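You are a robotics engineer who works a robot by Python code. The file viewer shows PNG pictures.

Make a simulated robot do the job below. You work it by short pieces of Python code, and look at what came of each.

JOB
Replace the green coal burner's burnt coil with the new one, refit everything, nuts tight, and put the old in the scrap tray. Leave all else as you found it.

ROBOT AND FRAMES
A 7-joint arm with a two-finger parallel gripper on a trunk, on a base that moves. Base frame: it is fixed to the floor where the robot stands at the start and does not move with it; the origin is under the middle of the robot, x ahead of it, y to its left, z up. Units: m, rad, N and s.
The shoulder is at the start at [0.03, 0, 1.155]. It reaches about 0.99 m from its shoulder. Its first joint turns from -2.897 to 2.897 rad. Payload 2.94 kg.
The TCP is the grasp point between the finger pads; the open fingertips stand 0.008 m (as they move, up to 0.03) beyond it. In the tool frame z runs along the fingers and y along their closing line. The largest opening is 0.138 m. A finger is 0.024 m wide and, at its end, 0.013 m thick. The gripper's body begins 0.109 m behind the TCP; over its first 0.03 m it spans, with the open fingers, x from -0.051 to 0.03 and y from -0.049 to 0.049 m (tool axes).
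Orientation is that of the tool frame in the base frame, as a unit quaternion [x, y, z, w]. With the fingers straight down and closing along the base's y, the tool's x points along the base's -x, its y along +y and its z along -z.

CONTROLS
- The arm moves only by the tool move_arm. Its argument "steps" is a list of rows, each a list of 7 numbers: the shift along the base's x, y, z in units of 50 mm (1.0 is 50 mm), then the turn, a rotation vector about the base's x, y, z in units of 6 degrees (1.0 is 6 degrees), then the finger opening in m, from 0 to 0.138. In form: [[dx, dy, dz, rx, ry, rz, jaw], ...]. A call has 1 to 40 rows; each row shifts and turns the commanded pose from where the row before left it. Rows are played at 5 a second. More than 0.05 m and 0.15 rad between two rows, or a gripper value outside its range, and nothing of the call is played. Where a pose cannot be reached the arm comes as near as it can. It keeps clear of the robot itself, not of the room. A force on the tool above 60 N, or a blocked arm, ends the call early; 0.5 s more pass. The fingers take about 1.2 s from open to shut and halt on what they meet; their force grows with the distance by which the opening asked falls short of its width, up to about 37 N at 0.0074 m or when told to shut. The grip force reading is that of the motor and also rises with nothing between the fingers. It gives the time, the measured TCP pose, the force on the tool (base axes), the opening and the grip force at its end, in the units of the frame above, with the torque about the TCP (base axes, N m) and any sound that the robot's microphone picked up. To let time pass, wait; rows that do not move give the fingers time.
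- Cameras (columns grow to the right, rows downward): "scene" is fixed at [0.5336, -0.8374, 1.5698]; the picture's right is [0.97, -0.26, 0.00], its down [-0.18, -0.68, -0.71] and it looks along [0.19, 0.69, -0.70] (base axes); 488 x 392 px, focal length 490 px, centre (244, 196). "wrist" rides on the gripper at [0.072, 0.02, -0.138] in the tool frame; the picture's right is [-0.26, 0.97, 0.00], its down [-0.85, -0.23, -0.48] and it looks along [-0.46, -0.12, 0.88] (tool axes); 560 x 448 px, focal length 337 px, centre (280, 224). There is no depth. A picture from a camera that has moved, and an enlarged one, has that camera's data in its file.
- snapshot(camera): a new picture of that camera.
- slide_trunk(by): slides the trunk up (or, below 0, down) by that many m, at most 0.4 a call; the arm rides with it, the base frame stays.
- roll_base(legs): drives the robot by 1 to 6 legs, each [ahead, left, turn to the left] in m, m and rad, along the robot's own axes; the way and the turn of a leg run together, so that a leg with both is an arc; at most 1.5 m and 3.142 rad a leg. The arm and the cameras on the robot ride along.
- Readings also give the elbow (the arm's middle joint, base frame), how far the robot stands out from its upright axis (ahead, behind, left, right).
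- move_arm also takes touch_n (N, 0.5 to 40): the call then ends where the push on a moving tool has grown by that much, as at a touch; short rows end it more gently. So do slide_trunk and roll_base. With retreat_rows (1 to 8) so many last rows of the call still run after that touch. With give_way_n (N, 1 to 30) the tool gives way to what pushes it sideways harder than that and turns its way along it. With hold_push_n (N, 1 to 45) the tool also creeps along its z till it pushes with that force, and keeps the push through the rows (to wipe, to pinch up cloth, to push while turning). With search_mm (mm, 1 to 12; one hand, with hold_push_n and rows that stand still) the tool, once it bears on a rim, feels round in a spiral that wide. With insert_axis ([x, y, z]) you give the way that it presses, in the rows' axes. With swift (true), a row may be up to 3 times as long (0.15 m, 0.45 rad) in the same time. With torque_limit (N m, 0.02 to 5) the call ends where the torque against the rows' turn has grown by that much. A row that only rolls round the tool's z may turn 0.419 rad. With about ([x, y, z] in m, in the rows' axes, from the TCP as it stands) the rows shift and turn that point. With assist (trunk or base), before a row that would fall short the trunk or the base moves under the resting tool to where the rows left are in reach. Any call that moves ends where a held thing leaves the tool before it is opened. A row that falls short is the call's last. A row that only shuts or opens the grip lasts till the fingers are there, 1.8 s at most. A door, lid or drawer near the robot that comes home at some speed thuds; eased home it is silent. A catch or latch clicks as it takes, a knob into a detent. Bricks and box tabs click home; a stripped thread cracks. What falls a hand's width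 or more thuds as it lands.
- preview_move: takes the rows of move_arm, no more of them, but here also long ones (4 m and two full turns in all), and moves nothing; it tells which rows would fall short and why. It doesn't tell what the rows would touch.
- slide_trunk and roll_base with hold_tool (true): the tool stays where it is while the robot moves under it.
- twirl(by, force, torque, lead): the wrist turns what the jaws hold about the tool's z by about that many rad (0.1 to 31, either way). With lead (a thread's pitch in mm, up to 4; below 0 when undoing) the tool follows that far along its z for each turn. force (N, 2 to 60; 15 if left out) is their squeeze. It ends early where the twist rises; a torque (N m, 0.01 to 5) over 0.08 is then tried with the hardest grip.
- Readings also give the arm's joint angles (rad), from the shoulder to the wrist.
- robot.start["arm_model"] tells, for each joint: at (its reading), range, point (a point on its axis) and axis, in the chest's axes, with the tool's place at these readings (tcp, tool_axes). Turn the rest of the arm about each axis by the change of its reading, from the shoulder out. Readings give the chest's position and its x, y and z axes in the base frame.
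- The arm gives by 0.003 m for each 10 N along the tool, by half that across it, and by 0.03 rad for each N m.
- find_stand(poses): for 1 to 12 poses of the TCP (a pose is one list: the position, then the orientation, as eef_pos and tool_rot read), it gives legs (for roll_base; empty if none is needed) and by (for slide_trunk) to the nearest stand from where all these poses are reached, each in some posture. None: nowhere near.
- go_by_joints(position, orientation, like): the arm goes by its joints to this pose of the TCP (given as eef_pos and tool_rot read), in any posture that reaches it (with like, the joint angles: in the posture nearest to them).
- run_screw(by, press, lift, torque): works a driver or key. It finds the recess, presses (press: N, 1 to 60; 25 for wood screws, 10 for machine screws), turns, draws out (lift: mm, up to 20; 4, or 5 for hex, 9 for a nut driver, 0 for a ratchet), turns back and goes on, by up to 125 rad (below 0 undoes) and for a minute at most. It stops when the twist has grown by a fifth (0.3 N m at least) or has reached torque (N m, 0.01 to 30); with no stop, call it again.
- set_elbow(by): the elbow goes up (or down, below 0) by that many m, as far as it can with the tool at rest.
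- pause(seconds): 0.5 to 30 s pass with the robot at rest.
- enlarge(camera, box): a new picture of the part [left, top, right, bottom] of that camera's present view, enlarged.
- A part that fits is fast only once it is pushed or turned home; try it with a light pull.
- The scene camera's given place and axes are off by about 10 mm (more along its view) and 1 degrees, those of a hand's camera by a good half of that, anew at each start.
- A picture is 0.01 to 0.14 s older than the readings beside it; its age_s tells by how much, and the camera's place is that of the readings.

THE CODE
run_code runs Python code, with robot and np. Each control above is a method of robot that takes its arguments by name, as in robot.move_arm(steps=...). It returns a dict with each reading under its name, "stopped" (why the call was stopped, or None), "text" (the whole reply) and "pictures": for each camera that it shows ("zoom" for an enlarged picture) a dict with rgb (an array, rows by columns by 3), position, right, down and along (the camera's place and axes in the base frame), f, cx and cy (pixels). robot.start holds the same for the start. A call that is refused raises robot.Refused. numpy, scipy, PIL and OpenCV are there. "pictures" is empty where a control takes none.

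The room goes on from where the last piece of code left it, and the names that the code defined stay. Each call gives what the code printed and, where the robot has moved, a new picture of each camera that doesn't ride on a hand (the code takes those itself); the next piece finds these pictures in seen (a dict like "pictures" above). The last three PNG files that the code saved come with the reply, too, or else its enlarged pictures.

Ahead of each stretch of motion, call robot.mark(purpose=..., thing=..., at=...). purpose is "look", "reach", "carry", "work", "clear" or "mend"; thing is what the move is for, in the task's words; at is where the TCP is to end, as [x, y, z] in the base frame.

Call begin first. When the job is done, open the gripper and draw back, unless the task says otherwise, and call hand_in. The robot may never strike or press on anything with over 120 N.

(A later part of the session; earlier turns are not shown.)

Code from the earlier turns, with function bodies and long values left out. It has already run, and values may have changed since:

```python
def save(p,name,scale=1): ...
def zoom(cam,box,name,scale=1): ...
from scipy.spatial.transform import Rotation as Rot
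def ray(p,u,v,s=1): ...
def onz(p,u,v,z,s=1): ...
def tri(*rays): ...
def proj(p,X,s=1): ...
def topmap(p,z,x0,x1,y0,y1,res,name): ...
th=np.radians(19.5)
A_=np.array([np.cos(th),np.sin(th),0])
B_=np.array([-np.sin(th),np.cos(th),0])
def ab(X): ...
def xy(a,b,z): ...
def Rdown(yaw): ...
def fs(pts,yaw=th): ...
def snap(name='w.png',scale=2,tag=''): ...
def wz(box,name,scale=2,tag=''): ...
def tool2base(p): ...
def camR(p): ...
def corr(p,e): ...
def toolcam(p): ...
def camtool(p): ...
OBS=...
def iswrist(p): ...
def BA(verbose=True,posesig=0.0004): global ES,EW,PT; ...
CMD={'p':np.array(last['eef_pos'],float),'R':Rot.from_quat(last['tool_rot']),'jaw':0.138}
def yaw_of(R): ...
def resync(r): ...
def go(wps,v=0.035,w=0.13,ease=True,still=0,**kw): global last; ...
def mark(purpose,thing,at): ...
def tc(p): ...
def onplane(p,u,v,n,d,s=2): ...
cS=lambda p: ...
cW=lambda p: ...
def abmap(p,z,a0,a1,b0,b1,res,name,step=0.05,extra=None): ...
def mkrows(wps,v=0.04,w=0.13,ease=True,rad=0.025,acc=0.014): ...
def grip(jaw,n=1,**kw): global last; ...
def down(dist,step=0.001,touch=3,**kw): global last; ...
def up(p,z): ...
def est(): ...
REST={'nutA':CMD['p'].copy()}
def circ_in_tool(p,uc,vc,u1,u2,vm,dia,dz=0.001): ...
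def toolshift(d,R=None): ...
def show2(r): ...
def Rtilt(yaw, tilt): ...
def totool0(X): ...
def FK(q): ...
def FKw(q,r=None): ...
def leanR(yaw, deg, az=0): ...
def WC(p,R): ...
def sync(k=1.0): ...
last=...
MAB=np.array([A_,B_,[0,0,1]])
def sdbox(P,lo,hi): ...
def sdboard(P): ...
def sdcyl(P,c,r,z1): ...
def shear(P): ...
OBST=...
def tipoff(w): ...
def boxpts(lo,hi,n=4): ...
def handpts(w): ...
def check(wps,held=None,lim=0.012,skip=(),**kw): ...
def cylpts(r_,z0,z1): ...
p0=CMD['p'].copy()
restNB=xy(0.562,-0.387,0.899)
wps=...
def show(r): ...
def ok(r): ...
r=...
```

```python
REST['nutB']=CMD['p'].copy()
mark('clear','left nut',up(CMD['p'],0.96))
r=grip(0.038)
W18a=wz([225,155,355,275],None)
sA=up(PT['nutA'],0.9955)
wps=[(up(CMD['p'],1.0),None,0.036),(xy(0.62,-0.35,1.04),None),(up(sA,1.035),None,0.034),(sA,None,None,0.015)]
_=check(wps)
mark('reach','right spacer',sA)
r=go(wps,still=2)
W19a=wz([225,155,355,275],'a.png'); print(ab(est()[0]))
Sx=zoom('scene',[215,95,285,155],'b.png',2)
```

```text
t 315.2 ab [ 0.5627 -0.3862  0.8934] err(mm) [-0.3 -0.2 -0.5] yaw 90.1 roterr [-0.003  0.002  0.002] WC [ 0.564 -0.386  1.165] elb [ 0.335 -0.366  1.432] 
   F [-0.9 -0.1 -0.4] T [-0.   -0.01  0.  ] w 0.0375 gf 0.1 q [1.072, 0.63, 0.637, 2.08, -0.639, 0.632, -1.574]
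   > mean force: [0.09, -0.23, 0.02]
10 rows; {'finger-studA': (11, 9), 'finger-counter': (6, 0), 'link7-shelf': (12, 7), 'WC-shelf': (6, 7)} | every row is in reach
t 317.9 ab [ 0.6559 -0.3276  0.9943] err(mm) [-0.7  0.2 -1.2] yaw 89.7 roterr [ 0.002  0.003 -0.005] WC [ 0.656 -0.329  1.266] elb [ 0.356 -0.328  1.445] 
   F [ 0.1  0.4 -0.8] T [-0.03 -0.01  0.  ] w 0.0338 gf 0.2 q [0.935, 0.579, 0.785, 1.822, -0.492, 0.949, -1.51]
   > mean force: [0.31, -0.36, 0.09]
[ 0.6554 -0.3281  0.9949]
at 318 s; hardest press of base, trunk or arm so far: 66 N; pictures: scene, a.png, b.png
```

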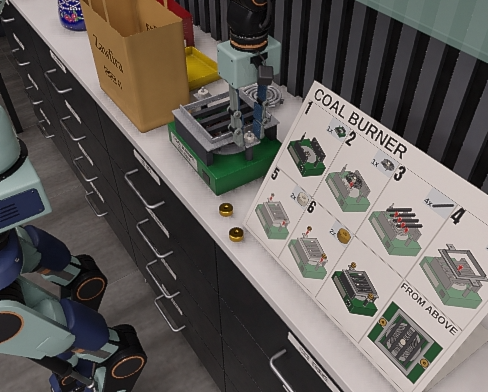

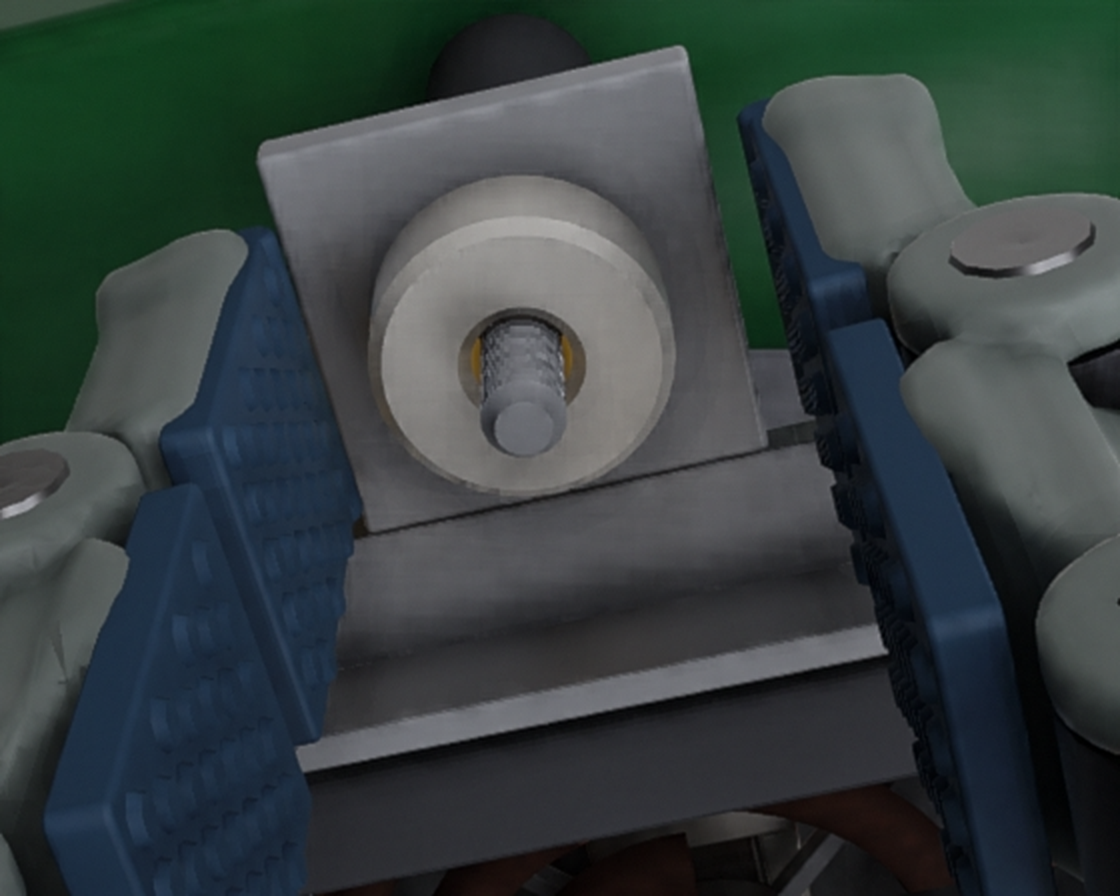

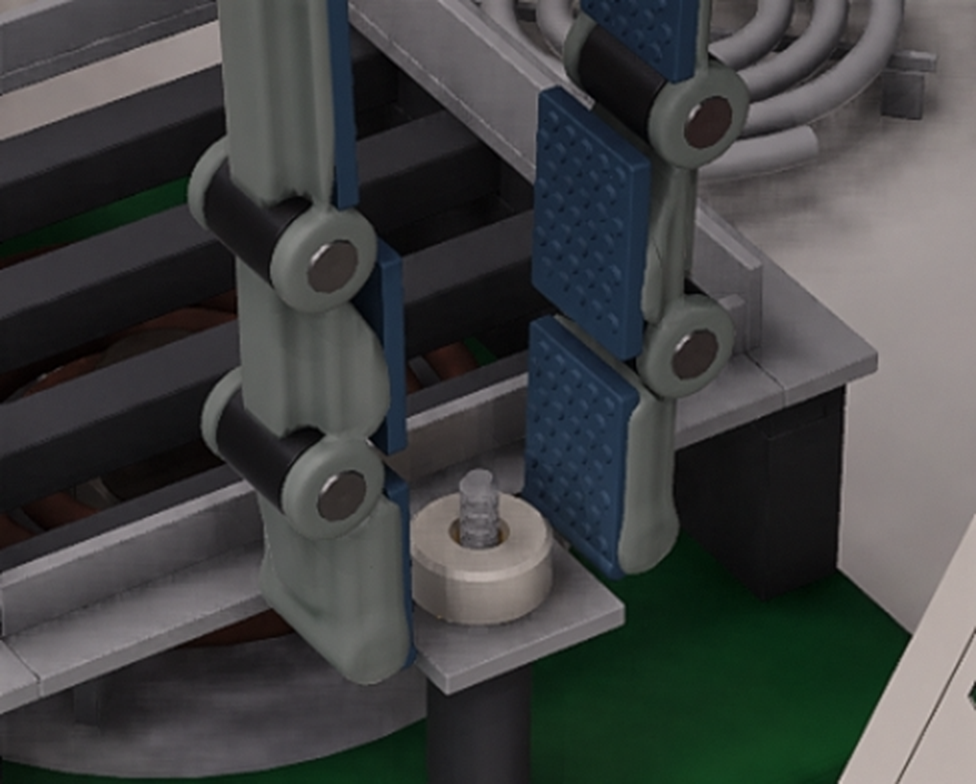

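```python
axA=(PT['nutA'],np.array([0,0,1.]))
print('stud tip (scene)',tri(ray(cS(Sx),479,478,2),axA),'spacer top',tri(ray(cS(Sx),480,533,2),axA))
print('stud tip (wrist)',tri(ray(cW(W19a),524,428,2),axA),'spacer top',tri(ray(cW(W19a),522,364,2),axA))
print('tab corners tool',onplane(tc(W19a),258,157,[0,0,1],0.032),onplane(tc(W19a),687,55,[0,0,1],0.032))
st=onplane(tc(W19a),522,364,[0,0,1],0.021); print(st,'dia',np.linalg.norm(onplane(tc(W19a),368,355,[0,0,1],0.022)-onplane(tc(W19a),676,355,[0,0,1],0.022)))
print('stud in tool',onplane(tc(W19a),524,428,[0,0,1],0.0105),'stud dia',np.linalg.norm(onplane(tc(W19a),480,415,[0,0,1],0.012)-onplane(tc(W19a),568,415,[0,0,1],0.012)),'hole',np.linalg.norm(onplane(tc(W19a),471,360,[0,0,1],0.022)-onplane(tc(W19a),574,360,[0,0,1],0.022)))
```

```text
stud tip (scene) (array([ 0.7285, -0.0899,  0.9833]), [0.0001, 0.0001]) spacer top (array([ 0.7285, -0.09  ,  0.973 ]), [0.0002, 0.0002])
stud tip (wrist) (array([ 0.7285, -0.0899,  0.9825]), [0.0002, 0.0002]) spacer top (array([ 0.7285, -0.0899,  0.9721]), [0.0002, 0.0002])
tab corners tool [ 0.0165 -0.0172  0.032 ] [0.0161 0.0147 0.032 ]
[ 0.0005 -0.0016  0.021 ] dia 0.022019519619790217
stud in tool [ 0.0006 -0.0016  0.0105] stud dia 0.005981658273286472 hole 0.0073712663170144134
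at 318 s; hardest press of base, trunk or arm so far: 66 N; pictures: none, as the robot has not moved
```

```python
r=go([(CMD['p']+toolshift([0.0001,-0.0014,0]),None,0.026)],v=0.02)
r=grip(0.0175)
W20a=wz([225,155,355,275],'a.png'); print(ab(est()[0]))
CMD['w']=0.022
p0=CMD['p'].copy()
restSA=xy(0.617,-0.387,0.897)
wps=[(up(p0,1.032),None,None,0.012),(xy(0.625,-0.383,1.03),None,None,0.025),(up(restSA,0.97),None),(restSA,None)]
_=check(wps,cylpts(0.011,0.022,0.032),lim=0.025)
```

```text
t 318.6 ab [ 0.6582 -0.3288  0.9941] err(mm) [ 0.3 -0.8 -1.4] yaw 90.0 roterr [0.001 0.004 0.001] WC [ 0.659 -0.329  1.266] elb [ 0.356 -0.332  1.444] 
   F [-0.5  0.5  0.4] T [-0.01 -0.01  0.  ] w 0.0264 gf 0.1 q [0.935, 0.581, 0.785, 1.817, -0.494, 0.953, -1.515]
t 319.4 ab [ 0.6582 -0.3288  0.994 ] err(mm) [ 0.3 -0.8 -1.5] yaw 90.0 roterr [0.001 0.004 0.001] WC [ 0.659 -0.329  1.266] elb [ 0.356 -0.332  1.444] 
   F [-0.4  0.7  0.2] T [-0.02 -0.02 -0.06] w 0.0219 gf 17.9 q [0.935, 0.581, 0.785, 1.817, -0.494, 0.953, -1.515]
   > mean force: [-0.03, -0.26, -0.07]
[ 0.6567 -0.3289  0.9939]
11 rows; {'finger-studA': (4, 0), 'finger-counter': (5, 10), 'knuckle-base': (24, 10), 'body-board': (11, 9), 'link7-shelf': (11, 2), 'WC-shelf': (5, 1), 'WC-vases': (23, 2), 'held-studA': (-2, 1), 'held-counter': (3, 10)} | every row is in reach
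at 319 s; hardest press of base, trunk or arm so far: 66 N; pictures: scene, a.png
```

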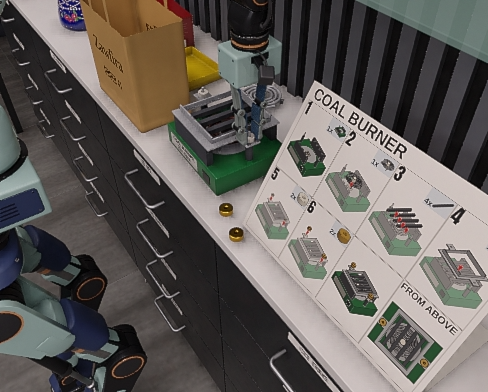

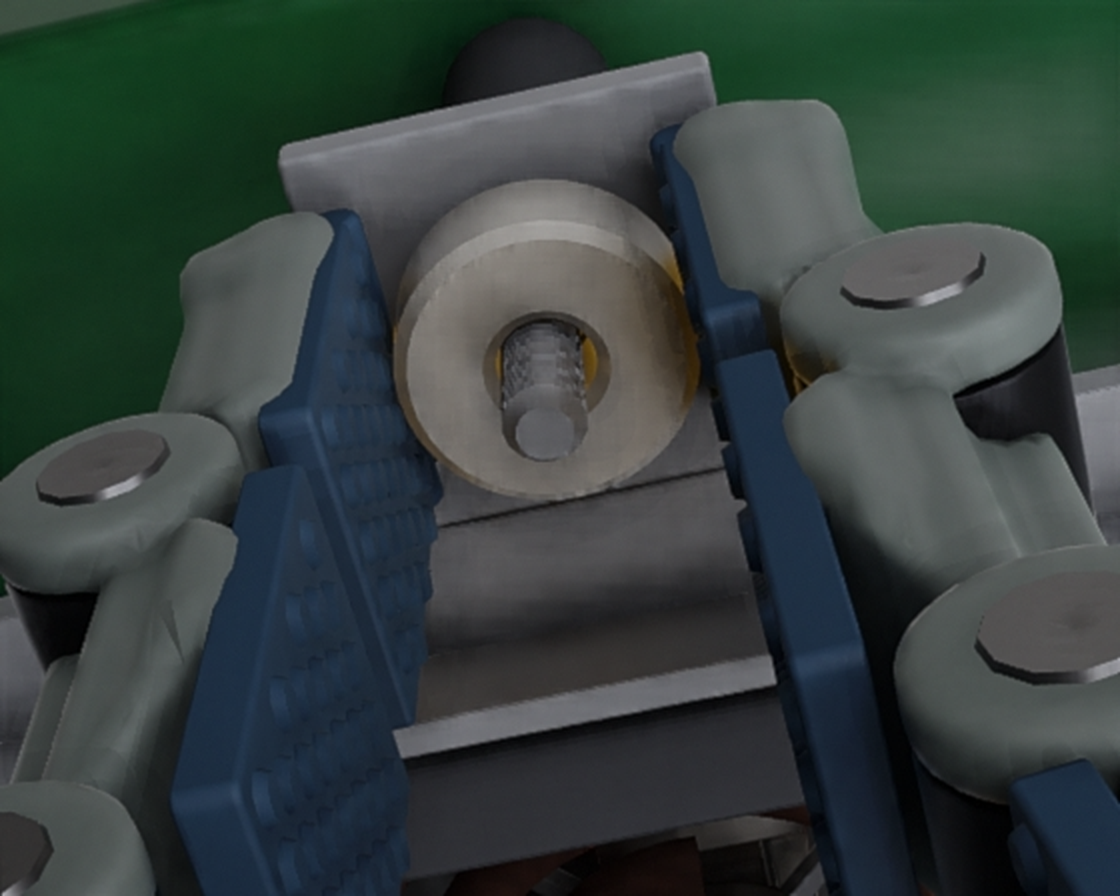

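```python
restSA=xy(0.614,-0.383,0.896)
wps=[(up(p0,1.04),None,None,0.012),(xy(0.62,-0.381,1.035),None,None,0.025),(up(restSA,0.97),None),(restSA,None)]
mark('carry','right spacer',up(restSA,0.891))
r=go(wps,rad=0.014) if False else None
def go(wps,v=0.04,w=0.13,ease=True,still=0,rad=0.025,**kw):
    global last
    rows,p,R,j=mkrows(wps,v,w,ease,rad)
    rows+= [[0,0,0,0,0,0,float(j)]]*still
    r=robot.move_arm(steps=rows,**kw); last=r
    CMD.update(p=p,R=R,jaw=j)
    show(r)
    if r['stopped']: CMD['p']=est()[0]; CMD['R']=Rot.from_quat(r['tool_rot'])
    return r
r=go(wps,rad=0.014)
if ok(r):
    r=down(0.010,0.001,3); sync(); print(ab(CMD['p']))
W21a=wz([225,155,355,275],'a.png')
```

```text
t 322.2 ab [ 0.6133 -0.3832  0.8936] err(mm) [-0.7 -0.2 -2.4] yaw 90.0 roterr [0.001 0.004 0.001] WC [ 0.614 -0.384  1.166] elb [ 0.363 -0.373  1.414] 
   F [-0.6  0.1  0. ] T [-0.02  0.04  0.03] w 0.0219 gf 18.0 q [0.99, 0.712, 0.646, 1.93, -0.639, 0.717, -1.538]
t 324.1 ab [ 0.6132 -0.383   0.8902] err(mm) [-0.8  0.   4.2] yaw 90.0 roterr [0.001 0.004 0.001] WC [ 0.614 -0.384  1.162] elb [ 0.366 -0.371  1.409] 
   F [-0.5  0.3  0.6] T [0.   0.04 0.04] w 0.0219 gf 18.3 q [0.986, 0.719, 0.639, 1.932, -0.646, 0.707, -1.534]
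   > stopped in row 7: the force on the tool changed by as much as was asked; the commanded pose now lies on the row's line, as far along as the tool got
[ 0.6125 -0.3817  0.8903]
at 324 s; hardest press of base, trunk or arm so far: 66 N; pictures: scene, a.png
```

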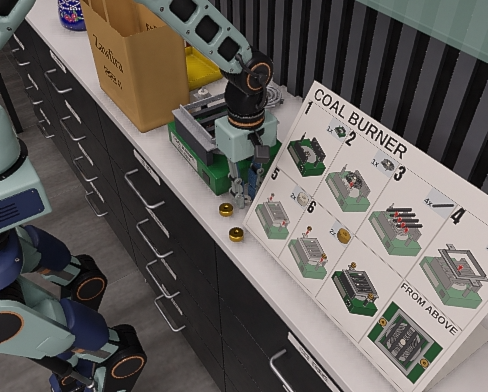

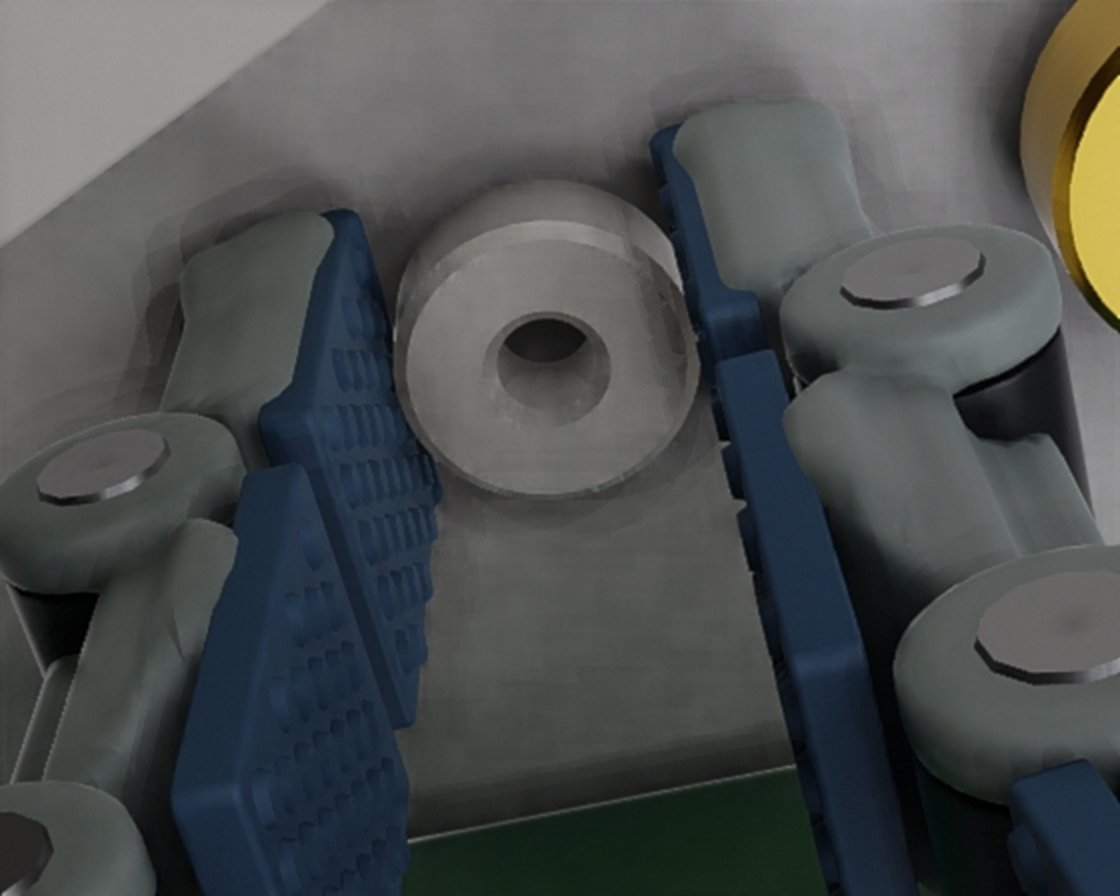

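```python
OBST['counter']=lambda P:sdbox(P,[0.505,-2,0],[1,2,0.859])
REST['spA']=CMD['p'].copy()
mark('clear','right spacer',up(CMD['p'],0.96))
r=grip(0.031)
W22a=wz([225,155,355,275],None)
RB=leanR(90,2.3)
sB=up(PT['nutB'],0.9727)-RB.apply([0,0,0.0215])
wps=[(up(CMD['p'],1.03),None,0.032),(xy(0.635,-0.27,1.045),RB),(up(sB,1.04)-0.001*A_,None,0.034),(sB,None,None,0.015)]
_=check(wps,lim=0.015)
mark('reach','left spacer',sB)
r=go(wps,still=2)
W23a=wz([225,155,355,275],'a.png'); print(ab(est()[0]))
```

```text
t 325.1 ab [ 0.6135 -0.3831  0.8905] err(mm) [ 1.1 -1.4  0.2] yaw 90.0 roterr [0.001 0.004 0.001] WC [ 0.615 -0.384  1.162] elb [ 0.367 -0.373  1.411] 
   F [-0.1  0.1  0.2] T [ 0.   -0.02  0.  ] w 0.0314 gf 0.0 q [0.984, 0.719, 0.639, 1.93, -0.646, 0.709, -1.534]
   > mean force: [0.08, 0.0, -0.02]
15 rows; {'finger-studB': (10, 14), 'finger-counter': (5, 0), 'link7-shelf': (14, 11), 'WC-shelf': (10, 12)} | every row is in reach
t 328.5 ab [ 0.6633 -0.1395  0.9929] err(mm) [ 2.2  0.5 -1.3] yaw 90.0 roterr [-0.001 -0.003 -0.001] WC [ 0.652 -0.139  1.265] elb [ 0.383 -0.257  1.461] 
   F [-0.1  0.6  0.8] T [ 0.02 -0.03 -0.01] w 0.034 gf 0.1 q [0.585, 0.51, 0.819, 1.939, -0.499, 0.859, -1.087]
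   > mean force: [-0.21, -0.21, 0.5]
[ 0.6622 -0.1394  0.9936]
at 329 s; hardest press of base, trunk or arm so far: 66 N; pictures: scene, a.png
```

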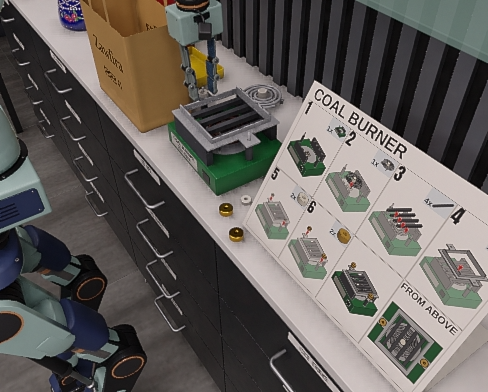

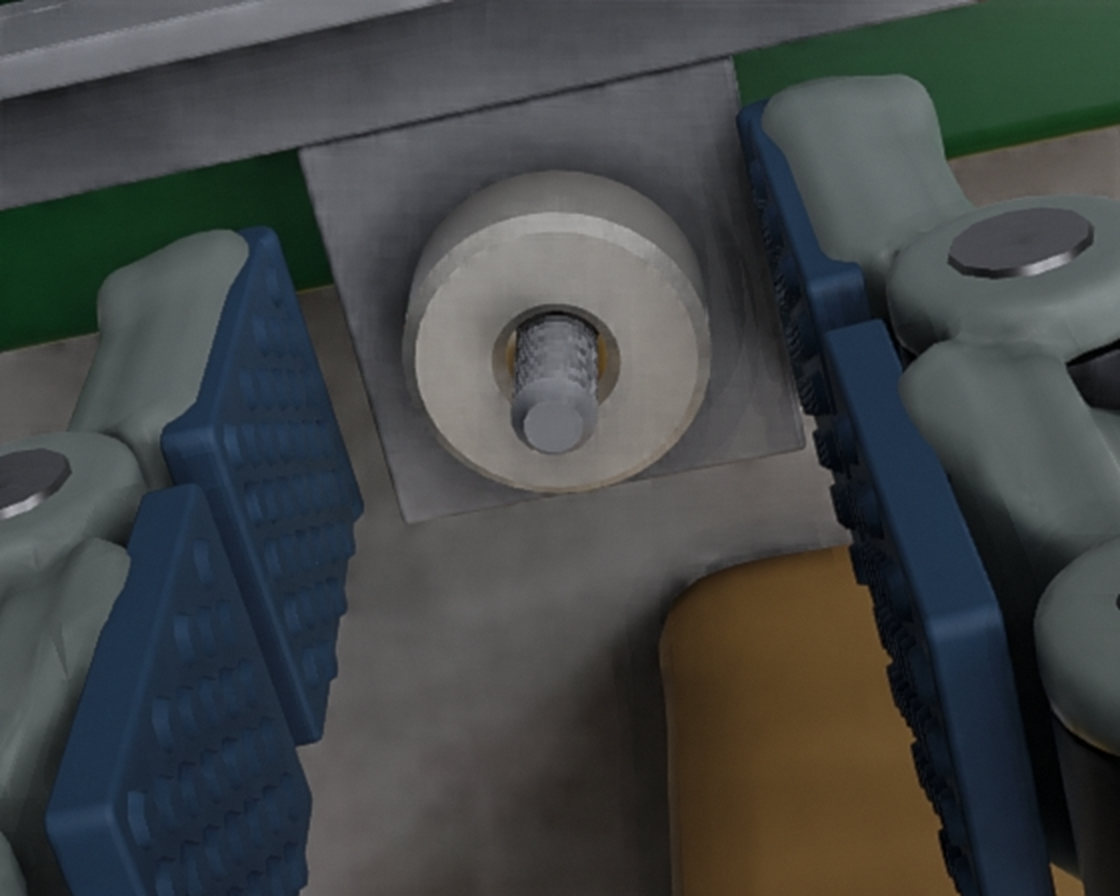

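```python
st=onplane(tc(W23a),556,361,[0,0,1],0.0213); print(st)
r=go([(CMD['p']+toolshift([0.0002,0.0007,0]),None,0.026)],v=0.02)
r=grip(0.0175)
W24a=wz([225,155,355,275],'a.png'); print(ab(est()[0]))
p0=CMD['p'].copy()
restSB=xy(0.542,-0.21,0.895)
wps=[(up(p0,1.04)-0.0005*A_,None,None,0.012),(xy(0.60,-0.19,1.05),leanR(125,1.5)),(xy(0.542,-0.21,1.03),leanR(160,0)),(up(restSB,0.95),leanR(180,0)),(restSB,None)]
_=check(wps,cylpts(0.011,0.022,0.032),lim=0.02,rad=0.014)
```

```text
[0.     0.0008 0.0213]
t 329.1 ab [ 0.662  -0.1409  0.9936] err(mm) [ 1.7 -0.7 -0.6] yaw 90.0 roterr [-0.001 -0.     0.001] WC [ 0.651 -0.141  1.265] elb [ 0.383 -0.257  1.461] 
   F [-0.3 -0.2  0. ] T [ 0.02 -0.01  0.01] w 0.0259 gf 0.1 q [0.588, 0.51, 0.819, 1.939, -0.499, 0.86, -1.089]
t 329.9 ab [ 0.662  -0.1408  0.9936] err(mm) [ 1.6 -0.7 -0.6] yaw 90.0 roterr [-0.001 -0.     0.001] WC [ 0.651 -0.141  1.265] elb [ 0.383 -0.257  1.461] 
   F [-0.  -0.3 -0.6] T [ 0.03 -0.01 -0.03] w 0.0219 gf 17.8 q [0.588, 0.51, 0.819, 1.939, -0.499, 0.859, -1.089]
   > mean force: [0.13, -0.06, -0.27]
[ 0.6615 -0.1407  0.9946]
19 rows; {'finger-base': (15, 16), 'finger-fwall': (17, 14), 'finger-studB': (5, 0), 'finger-counter': (6, 18), 'knuckle-base': (11, 18), 'knuckle-fwall': (15, 16), 'link7-shelf': (14, 2), 'WC-shelf': (10, 2), 'held-base': (16, 16), 'held-studB': (-3, 0), 'held-counter': (4, 18)} | every row is in reach
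at 330 s; hardest press of base, trunk or arm so far: 66 N; pictures: scene, a.png
```

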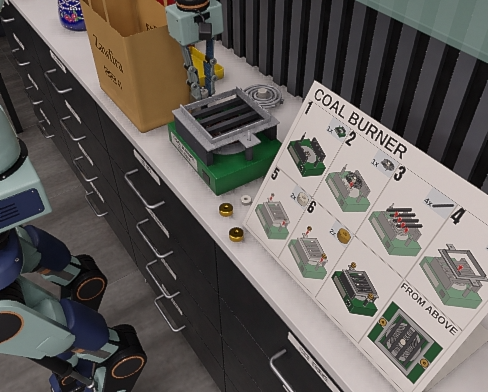

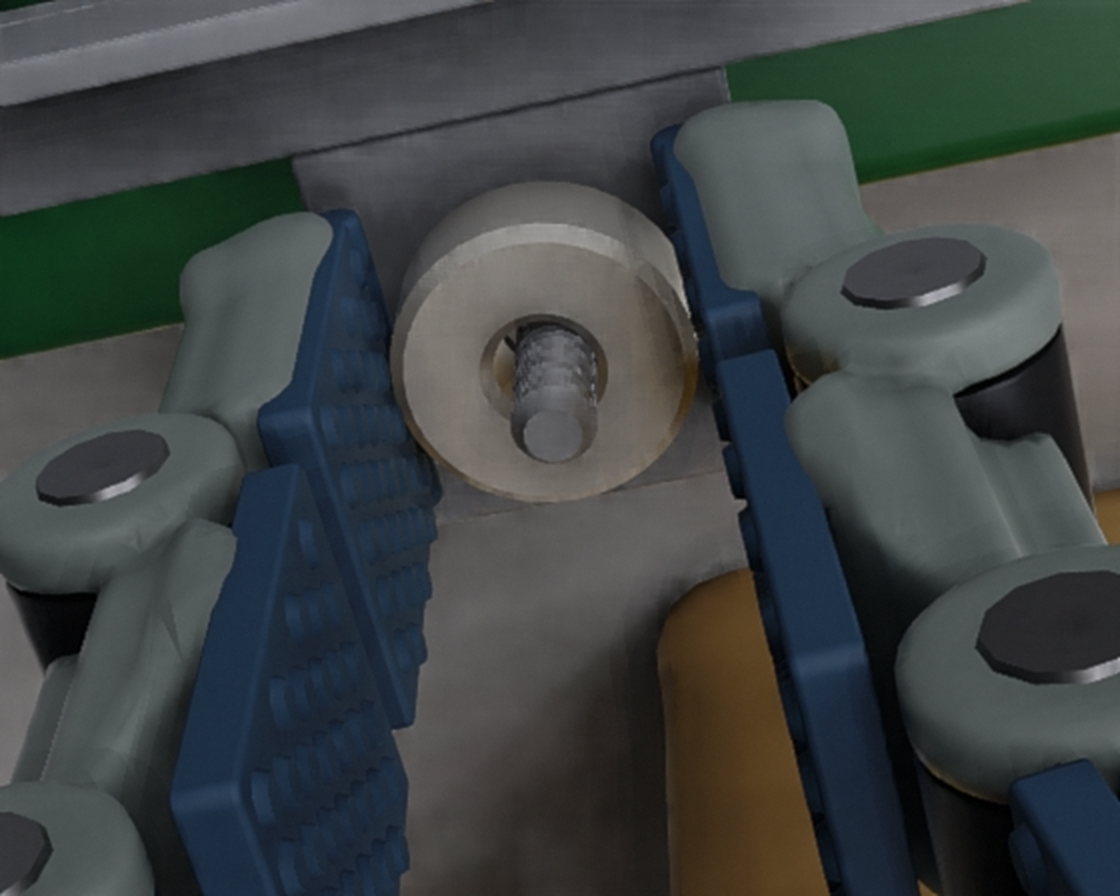

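```python
mark('carry','left spacer',up(restSB,0.89))
r=go(wps,rad=0.014)
if ok(r):
    r=down(0.010,0.001,3); sync(); print(ab(CMD['p']))
W25a=wz([225,155,355,275],'a.png')
W25=snap('w.png',1)
```

```text
t 334.2 ab [ 0.541  -0.2101  0.897 ] err(mm) [-1.  -0.1  2. ] yaw -180.2 roterr [-0.003  0.006 -0.003] WC [ 0.543 -0.21   1.169] elb [ 0.357 -0.337  1.44 ] 
   F [ 0.6 -0.6  0.5] T [-0.04 -0.01 -0.01] w 0.0219 gf 17.7 q [0.951, 0.618, 0.949, 2.342, -0.927, 0.632, -2.421]
t 336.3 ab [ 0.5435 -0.2108  0.8899] err(mm) [ 1.5 -0.8  4.9] yaw -180.3 roterr [-0.003  0.006 -0.005] WC [ 0.545 -0.211  1.162] elb [ 0.367 -0.339  1.439] 
   F [-0.7 -0.2 -0.4] T [-0.02 -0.03  0.04] w 0.0219 gf 17.9 q [0.932, 0.632, 0.925, 2.339, -0.949, 0.621, -2.405]
   > stopped in row 8: the force on the tool changed by as much as was asked; the commanded pose now lies on the row's line, as far along as the tool got
[ 0.5423 -0.2111  0.8903]
at 336 s; hardest press of base, trunk or arm so far: 66 N; pictures: scene, a.png, w.png
```

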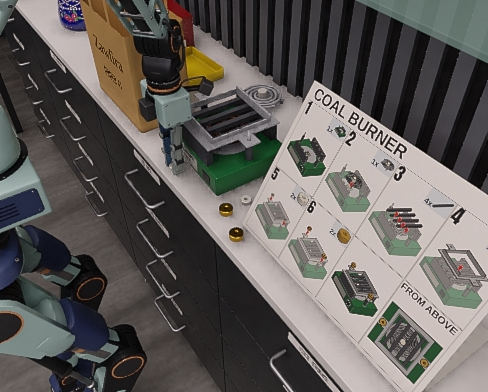

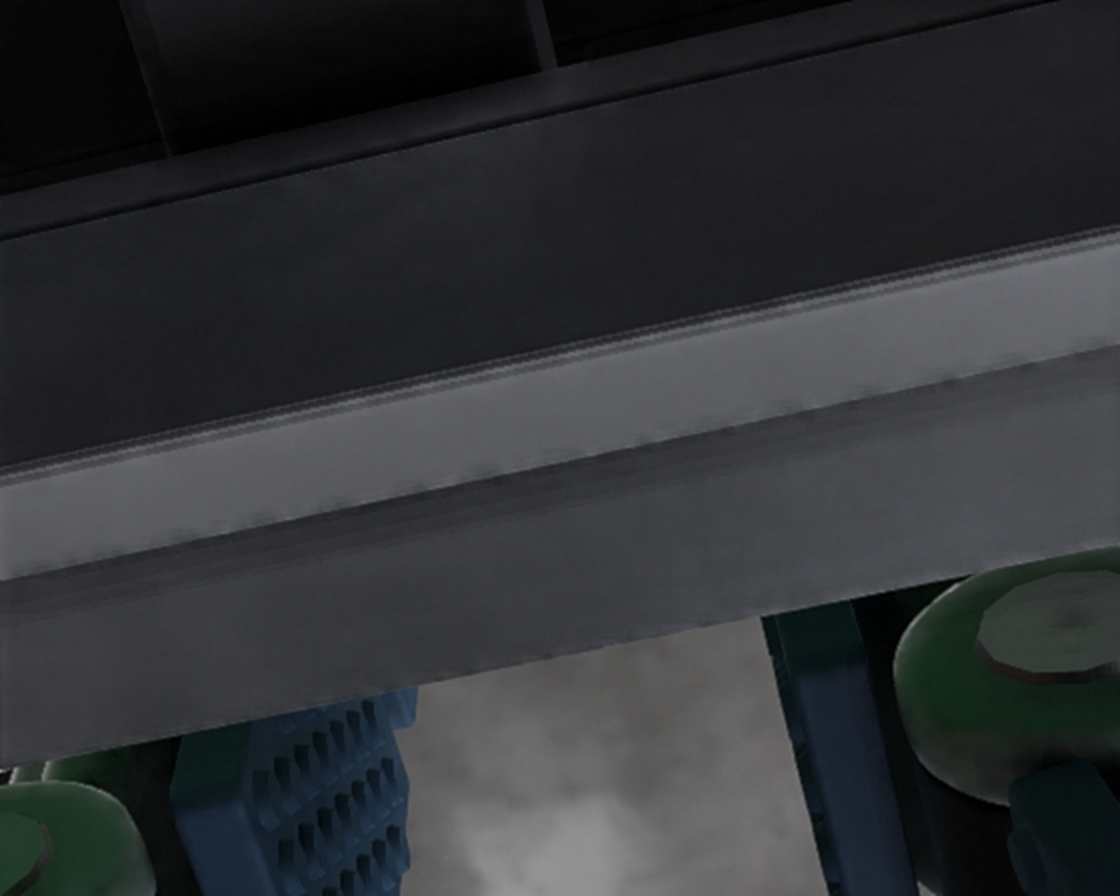

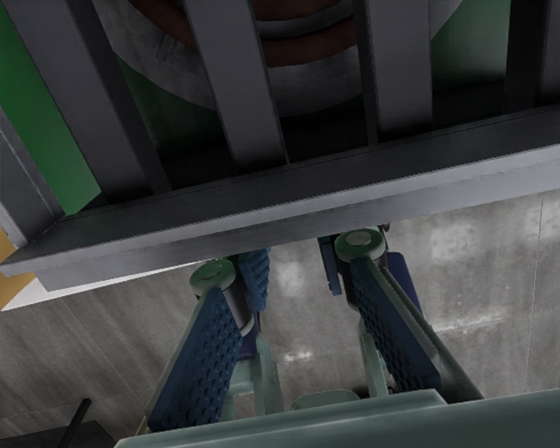

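```python
REST['spB']=CMD['p'].copy()
mark('clear','left spacer',up(CMD['p'],0.96))
r=grip(0.033)
u_=PT['nutB']-PT['nutA']; u_[2]=0; print('stud spacing',np.linalg.norm(u_)); u_/=np.linalg.norm(u_)
BYAW=np.degrees(np.arctan2(u_[1],u_[0])-np.pi/2-th); print(BYAW)
BC=(PT['nutA']+PT['nutB'])/2; BC[2]=0
Bb=u_; Ba=np.cross(Bb,[0,0,1])
def bxy(a,b,z): return BC+a*Ba+b*Bb+np.array([0,0,z])
def toB(X): d=np.array(X)-BC; return np.array([d@Ba,d@Bb,d[2]])
def RBl(lam,yaw=180): return leanR(yaw+BYAW,lam,BYAW)
RF=RBl(23)
tipF=bxy(0.004,0,0.9708)
pF=tipF-RF.apply([0,0,0.008])
pre=pF+np.array([0,0,0.018])
wps=[(up(CMD['p'],0.99),None,0.04),(xy(0.555,-0.215,1.045),RBl(4),0.09),(xy(0.63,-0.232,1.035),RBl(18),0.138),(pre,RF,0.138,0.02)]
_=check(wps,lim=0.02)
mark('reach','frame',pF)
r=go(wps,still=3)
W26=snap('w.png',2); print(ab(est()[0]))
Sx=zoom('scene',[150,180,210,140][:0]+[150,120,230,190],'b.png',2)
```

```text
t 336.9 ab [ 0.5425 -0.2099  0.8897] err(mm) [ 0.2  1.1 -0.6] yaw -180.3 roterr [-0.006 -0.003 -0.005] WC [ 0.542 -0.208  1.162] elb [ 0.364 -0.333  1.436] 
   F [ 0.2 -0.5 -0.9] T [0.03 0.01 0.04] w 0.0332 gf 0.2 q [0.923, 0.625, 0.92, 2.346, -0.96, 0.613, -2.389]
   > mean force: [0.35, 0.06, -0.06]
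stud spacing 0.18794989201027232
-1.6398645548656894
11 rows; {'finger-base': (15, 1), 'finger-fwall': (18, 3), 'finger-studA': (11, 10), 'finger-studB': (10, 10), 'finger-counter': (5, 0), 'knuckle-base': (11, 0), 'knuckle-fwall': (16, 2)} | every row is in reach
t 339.7 ab [ 0.6626 -0.2344  0.9957] err(mm) [ 2.5 -0.5 -0.5] yaw -181.5 roterr [-0.003  0.003  0.001] WC [ 0.557 -0.231  1.247] elb [ 0.304 -0.307  1.477] 
   F [-0.1 -0.2 -0.6] T [-0.   -0.04  0.02] w 0.1375 gf 0.1 q [1.138, 0.438, 1.108, 2.25, -0.935, 0.428, -2.457]
   > mean force: [0.15, 0.24, -0.33]
[ 0.6624 -0.235   0.9965]
at 340 s; hardest press of base, trunk or arm so far: 66 N; pictures: scene, w.png, b.png
```

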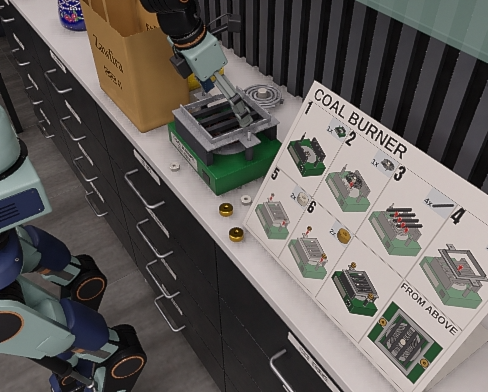

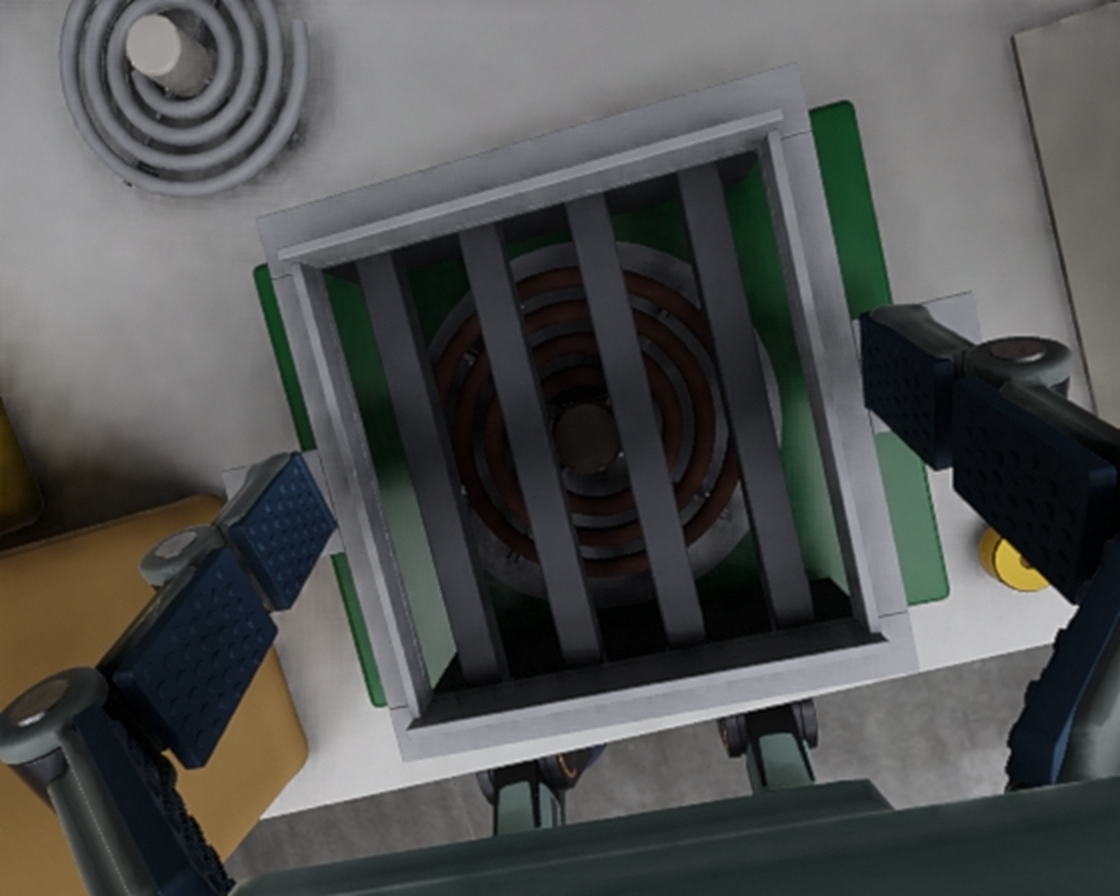

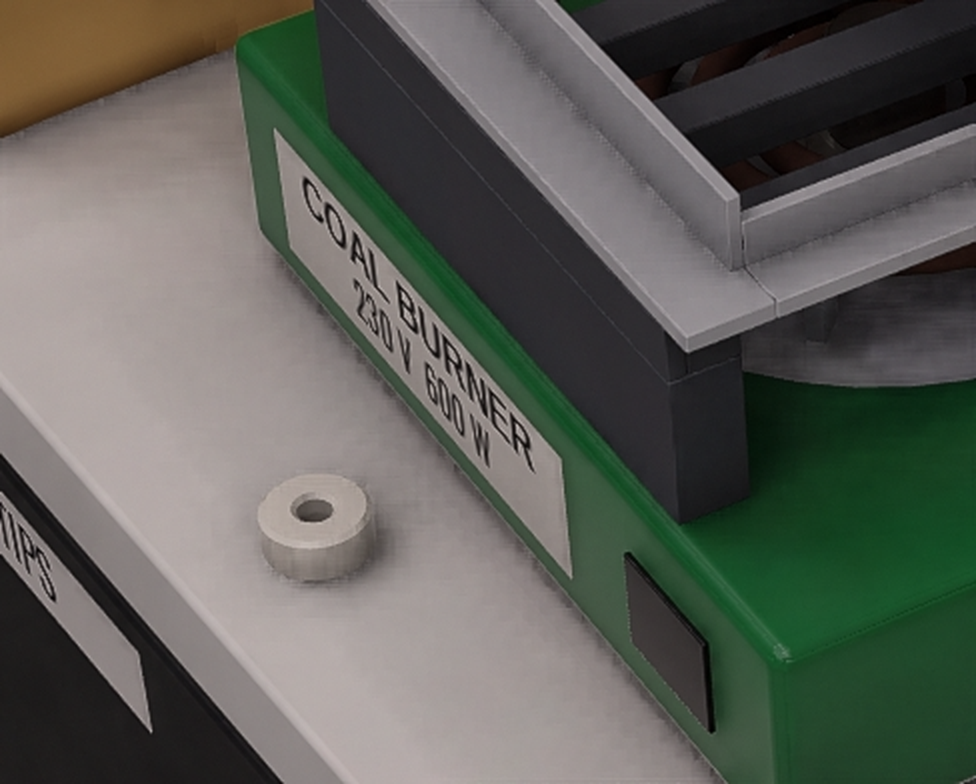

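```python
W26a=wz([110,90,260,390],'a.png')
W26b=wz([340,20,520,350],'b.png')
W26c=wz([10,0,170,110],'c.png')
print('spacer B rest (scene)',ab(onz(cS(Sx),313,507,0.869,2)))
```

```text
spacer B rest (scene) [ 0.5406 -0.2115  0.869 ]
at 340 s; hardest press of base, trunk or arm so far: 66 N; pictures: a.png, b.png, c.png
```

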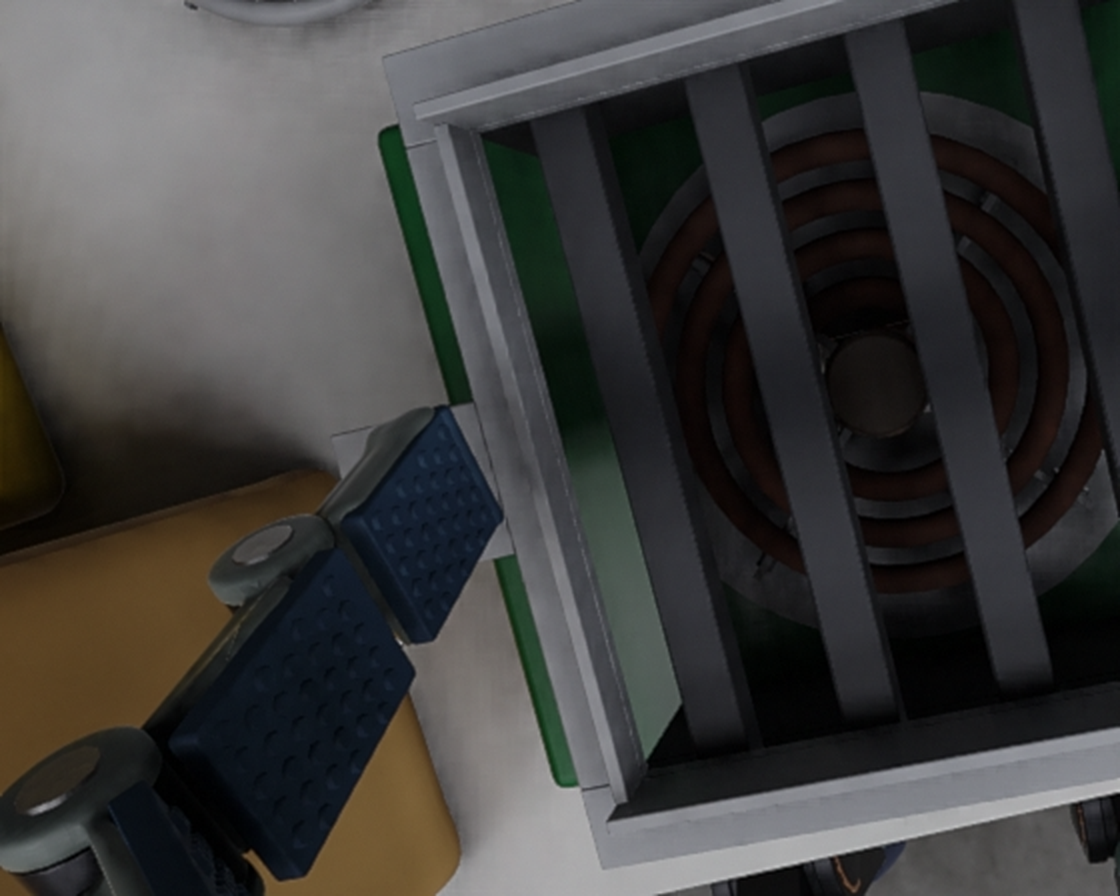

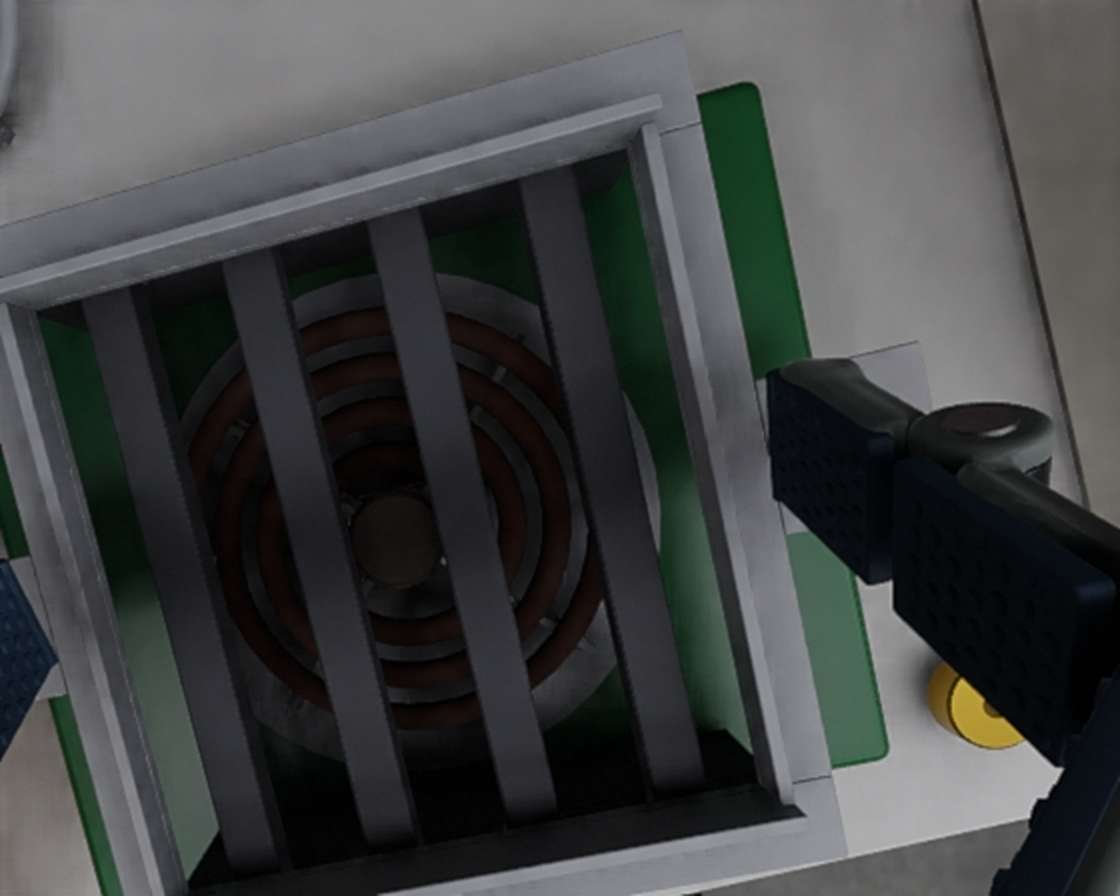

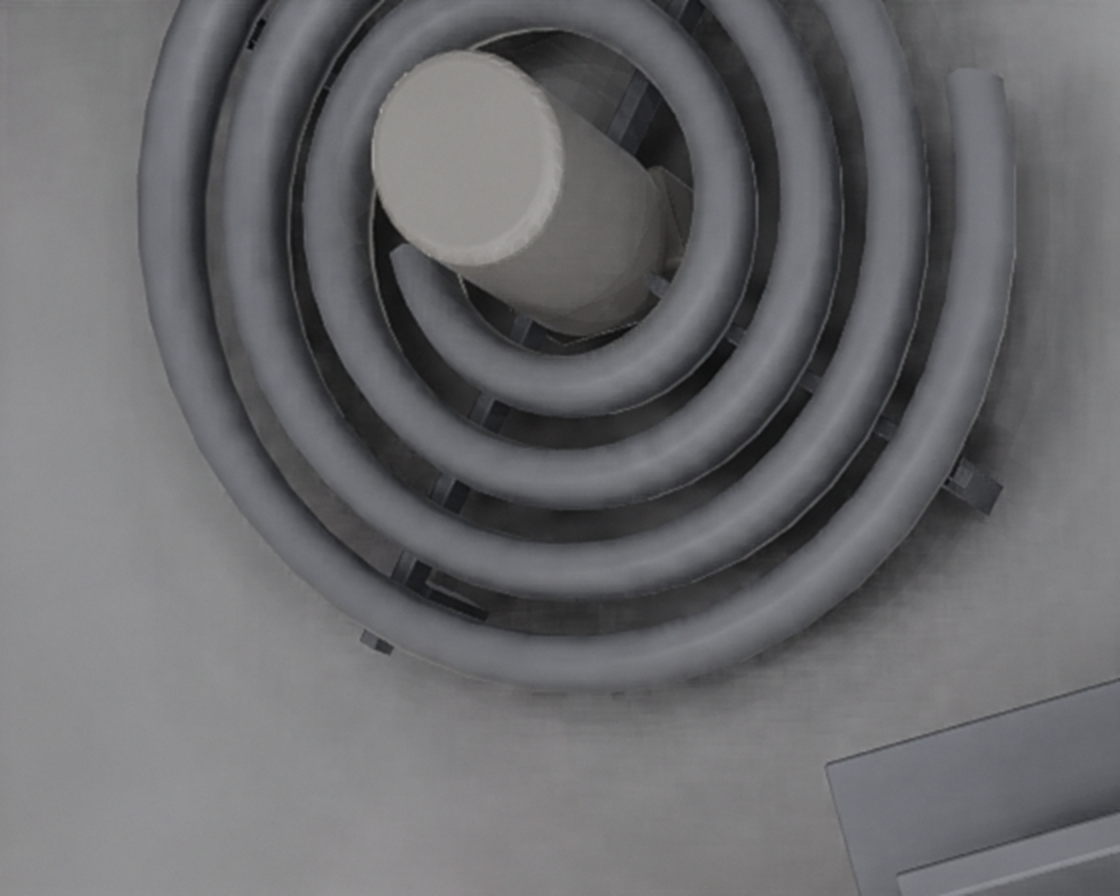

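```python
OBS['F4'].append((W26c,826,765)); OBS['F2'].append((W26b,681,31)); OBS['F1'].append((W26b,847,857)); OBS['F3'].append((W26a,603,869))
OBS['rimB1'].append((W26b,659,94)); OBS['rimF1'].append((W26b,808,828)); OBS['rimF2'].append((W26a,608,834))
OBS['newknob'].append((W26c,462,152)); OBS['oldknob'].append((W26a,878,384))
OBS['tabA'].append((W19a,687,55))
D=BA(posesig=0.0007); print(D[:,:3]*1000)
def toolof(p,X):
    t,R=camtool(p); return R.T@(np.array(X)-t)
for k,(p,uv) in {'B rim outer back':(W26a,(435,126)),'B rim outer front':(W26a,(613,803)),'A rim outer back':(W26b,(655,122)),'A rim outer front':(W26b,(792,803))}.items():
    X=onz(cW(p),*uv,0.9752,2); print(k,toB(X),'tool',toolof(p,X))
for n in ('F1','F2','F3','F4','oldknob'): print(n,toB(PT[n]))
for k,uvs in {'bar4(+b)':[(531,122),(585,110),(693,752),(748,750)],'bar3':[(686,78),(738,66),(841,718),(898,715)],'bar2':[(845,37),(903,24),(1000,692),(1053,685)]}.items():
    print(k,[np.round(toB(onz(cW(W26a),*uv,0.9595,2))[:2],4) for uv in uvs])
print('bar1',[np.round(toB(onz(cW(W26b),*uv,0.9595,2))[:2],4) for uv in [(521,180),(573,166),(652,790),(704,782)]])
```

```text
resid F1 [0.7113 3.0129]
  resid F2 [-3.4764  0.9572]
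  resid tabA [-0.7506  3.3108]
cost 25.354541703092487 ES [-0.0017  0.0021  0.0086  0.0019 -0.0149 -0.0082] 
EW [-0.0046  0.0016 -0.0033  0.0011  0.0037 -0.0074] +- [0.0003 0.0006 0.0012 0.0019 0.0017 0.0011] 
finger [ 0.0123  0.0694  0.0077  0.0118  0.0706 -0.025 ]
nutA [ 0.7284 -0.0899  0.9912] [ 0.6566 -0.3279  0.9912] +- [0.0004 0.0003 0.0013]
nutB [0.6708 0.089  0.9913] [ 0.6621 -0.14    0.9913] +- [0.0005 0.0005 0.0013]
F1 [ 0.6429 -0.1009  0.9632] [ 0.5723 -0.3097  0.9632] +- [0.0004 0.0003 0.0012]
F2 [ 0.8042 -0.0485  0.9633] [ 0.7419 -0.3142  0.9633] +- [0.0005 0.0004 0.0012]
F3 [0.595  0.0475 0.9633] [ 0.5767 -0.1538  0.9633] +- [0.0005 0.0005 0.0012]
tabA [ 0.7187 -0.11    0.9631] [ 0.6407 -0.3436  0.9631] +- [0.0003 0.0003 0.0012]
tabB [0.6508 0.0993 0.9633] [ 0.6467 -0.1237  0.9633] +- [0.0005 0.0007 0.0012]
rimF1 [ 0.6539 -0.0855  0.9798] [ 0.5878 -0.2989  0.9798] +- [0.0004 0.0003 0.0012]
rimF2 [0.6128 0.0416 0.9796] [ 0.5916 -0.1653  0.9796] +- [0.0005 0.0005 0.0012]
rimB1 [ 0.7863 -0.0428  0.9796] [ 0.7269 -0.3028  0.9796] +- [0.0005 0.0004 0.0013]
boardback [ 0.8633 -0.1496  0.8602] [ 0.7639 -0.4292  0.8602] +- [0.0014 0.0007 0.0024]
board [ 0.6819 -0.2154  0.8657] [ 0.5709 -0.4306  0.8657] +- [0.0015 0.001  0.0027]
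redbox [ 0.8977 -0.1662  0.8625] [ 0.7907 -0.4564  0.8625] +- [0.0018 0.0009 0.0025]
oldknob [ 0.6994 -0.0006  0.9473] [ 0.659  -0.234   0.9473] +- [0.0004 0.0004 0.0015]
tabAi_b [ 0.7388 -0.0702  0.9634] [ 0.673  -0.3128  0.9634] +- [0.0004 0.0003 0.0012]
F4 [0.7565 0.0994 0.9633] [ 0.7463 -0.1588  0.9633] +- [0.0005 0.0006 0.0012]
newknob [0.8353 0.1863 0.89  ] [ 0.8496 -0.1032  0.89  ] +- [0.001  0.0015 0.002 ]
[[-0.0834  0.0652 -0.0152]
 [ 0.1412  0.0717 -0.2307]
 [-0.2374  0.0219  0.1917]
 [-0.4255 -0.1873 -0.1097]
 [ 0.5989 -0.501   0.0997]
 [ 0.3721  0.2232  0.8399]
 [-0.2122  0.4823  0.1064]
 [ 0.2109 -0.1172 -1.1254]]
B rim outer back [0.0671 0.0661 0.9752] tool [ 0.0509 -0.0673  0.0449]
B rim outer front [-0.0658  0.0669  0.9752] tool [-0.0718 -0.0684 -0.0062]
A rim outer back [ 0.0671 -0.0665  0.9752] tool [0.0505 0.0653 0.0448]
A rim outer front [-0.0659 -0.0661  0.9752] tool [-0.0722  0.0646 -0.0063]
F1 [-0.0847 -0.0782  0.9632]
F2 [ 0.0849 -0.0779  0.9633]
F3 [-0.0847  0.0777  0.9633]
F4 [0.0848 0.0776 0.9633]
oldknob [-0.0002 -0.0001  0.9473]
bar4(+b) [array([0.0673, 0.0538]), array([0.0668, 0.0426]), array([-0.0652,  0.0542]), array([-0.067 ,  0.0427])]
bar3 [array([0.0676, 0.0215]), array([0.0672, 0.011 ]), array([-0.064,  0.022]), array([-0.0656,  0.0104])]
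bar2 [array([ 0.0671, -0.0103]), array([ 0.0666, -0.0214]), array([-0.0649, -0.0108]), array([-0.0655, -0.0214])]
bar1 [array([ 0.0674, -0.0427]), array([ 0.0674, -0.0534]), array([-0.0644, -0.0424]), array([-0.0649, -0.0535])]
at 340 s; hardest press of base, trunk or arm so far: 66 N; pictures: none, as the robot has not moved
```

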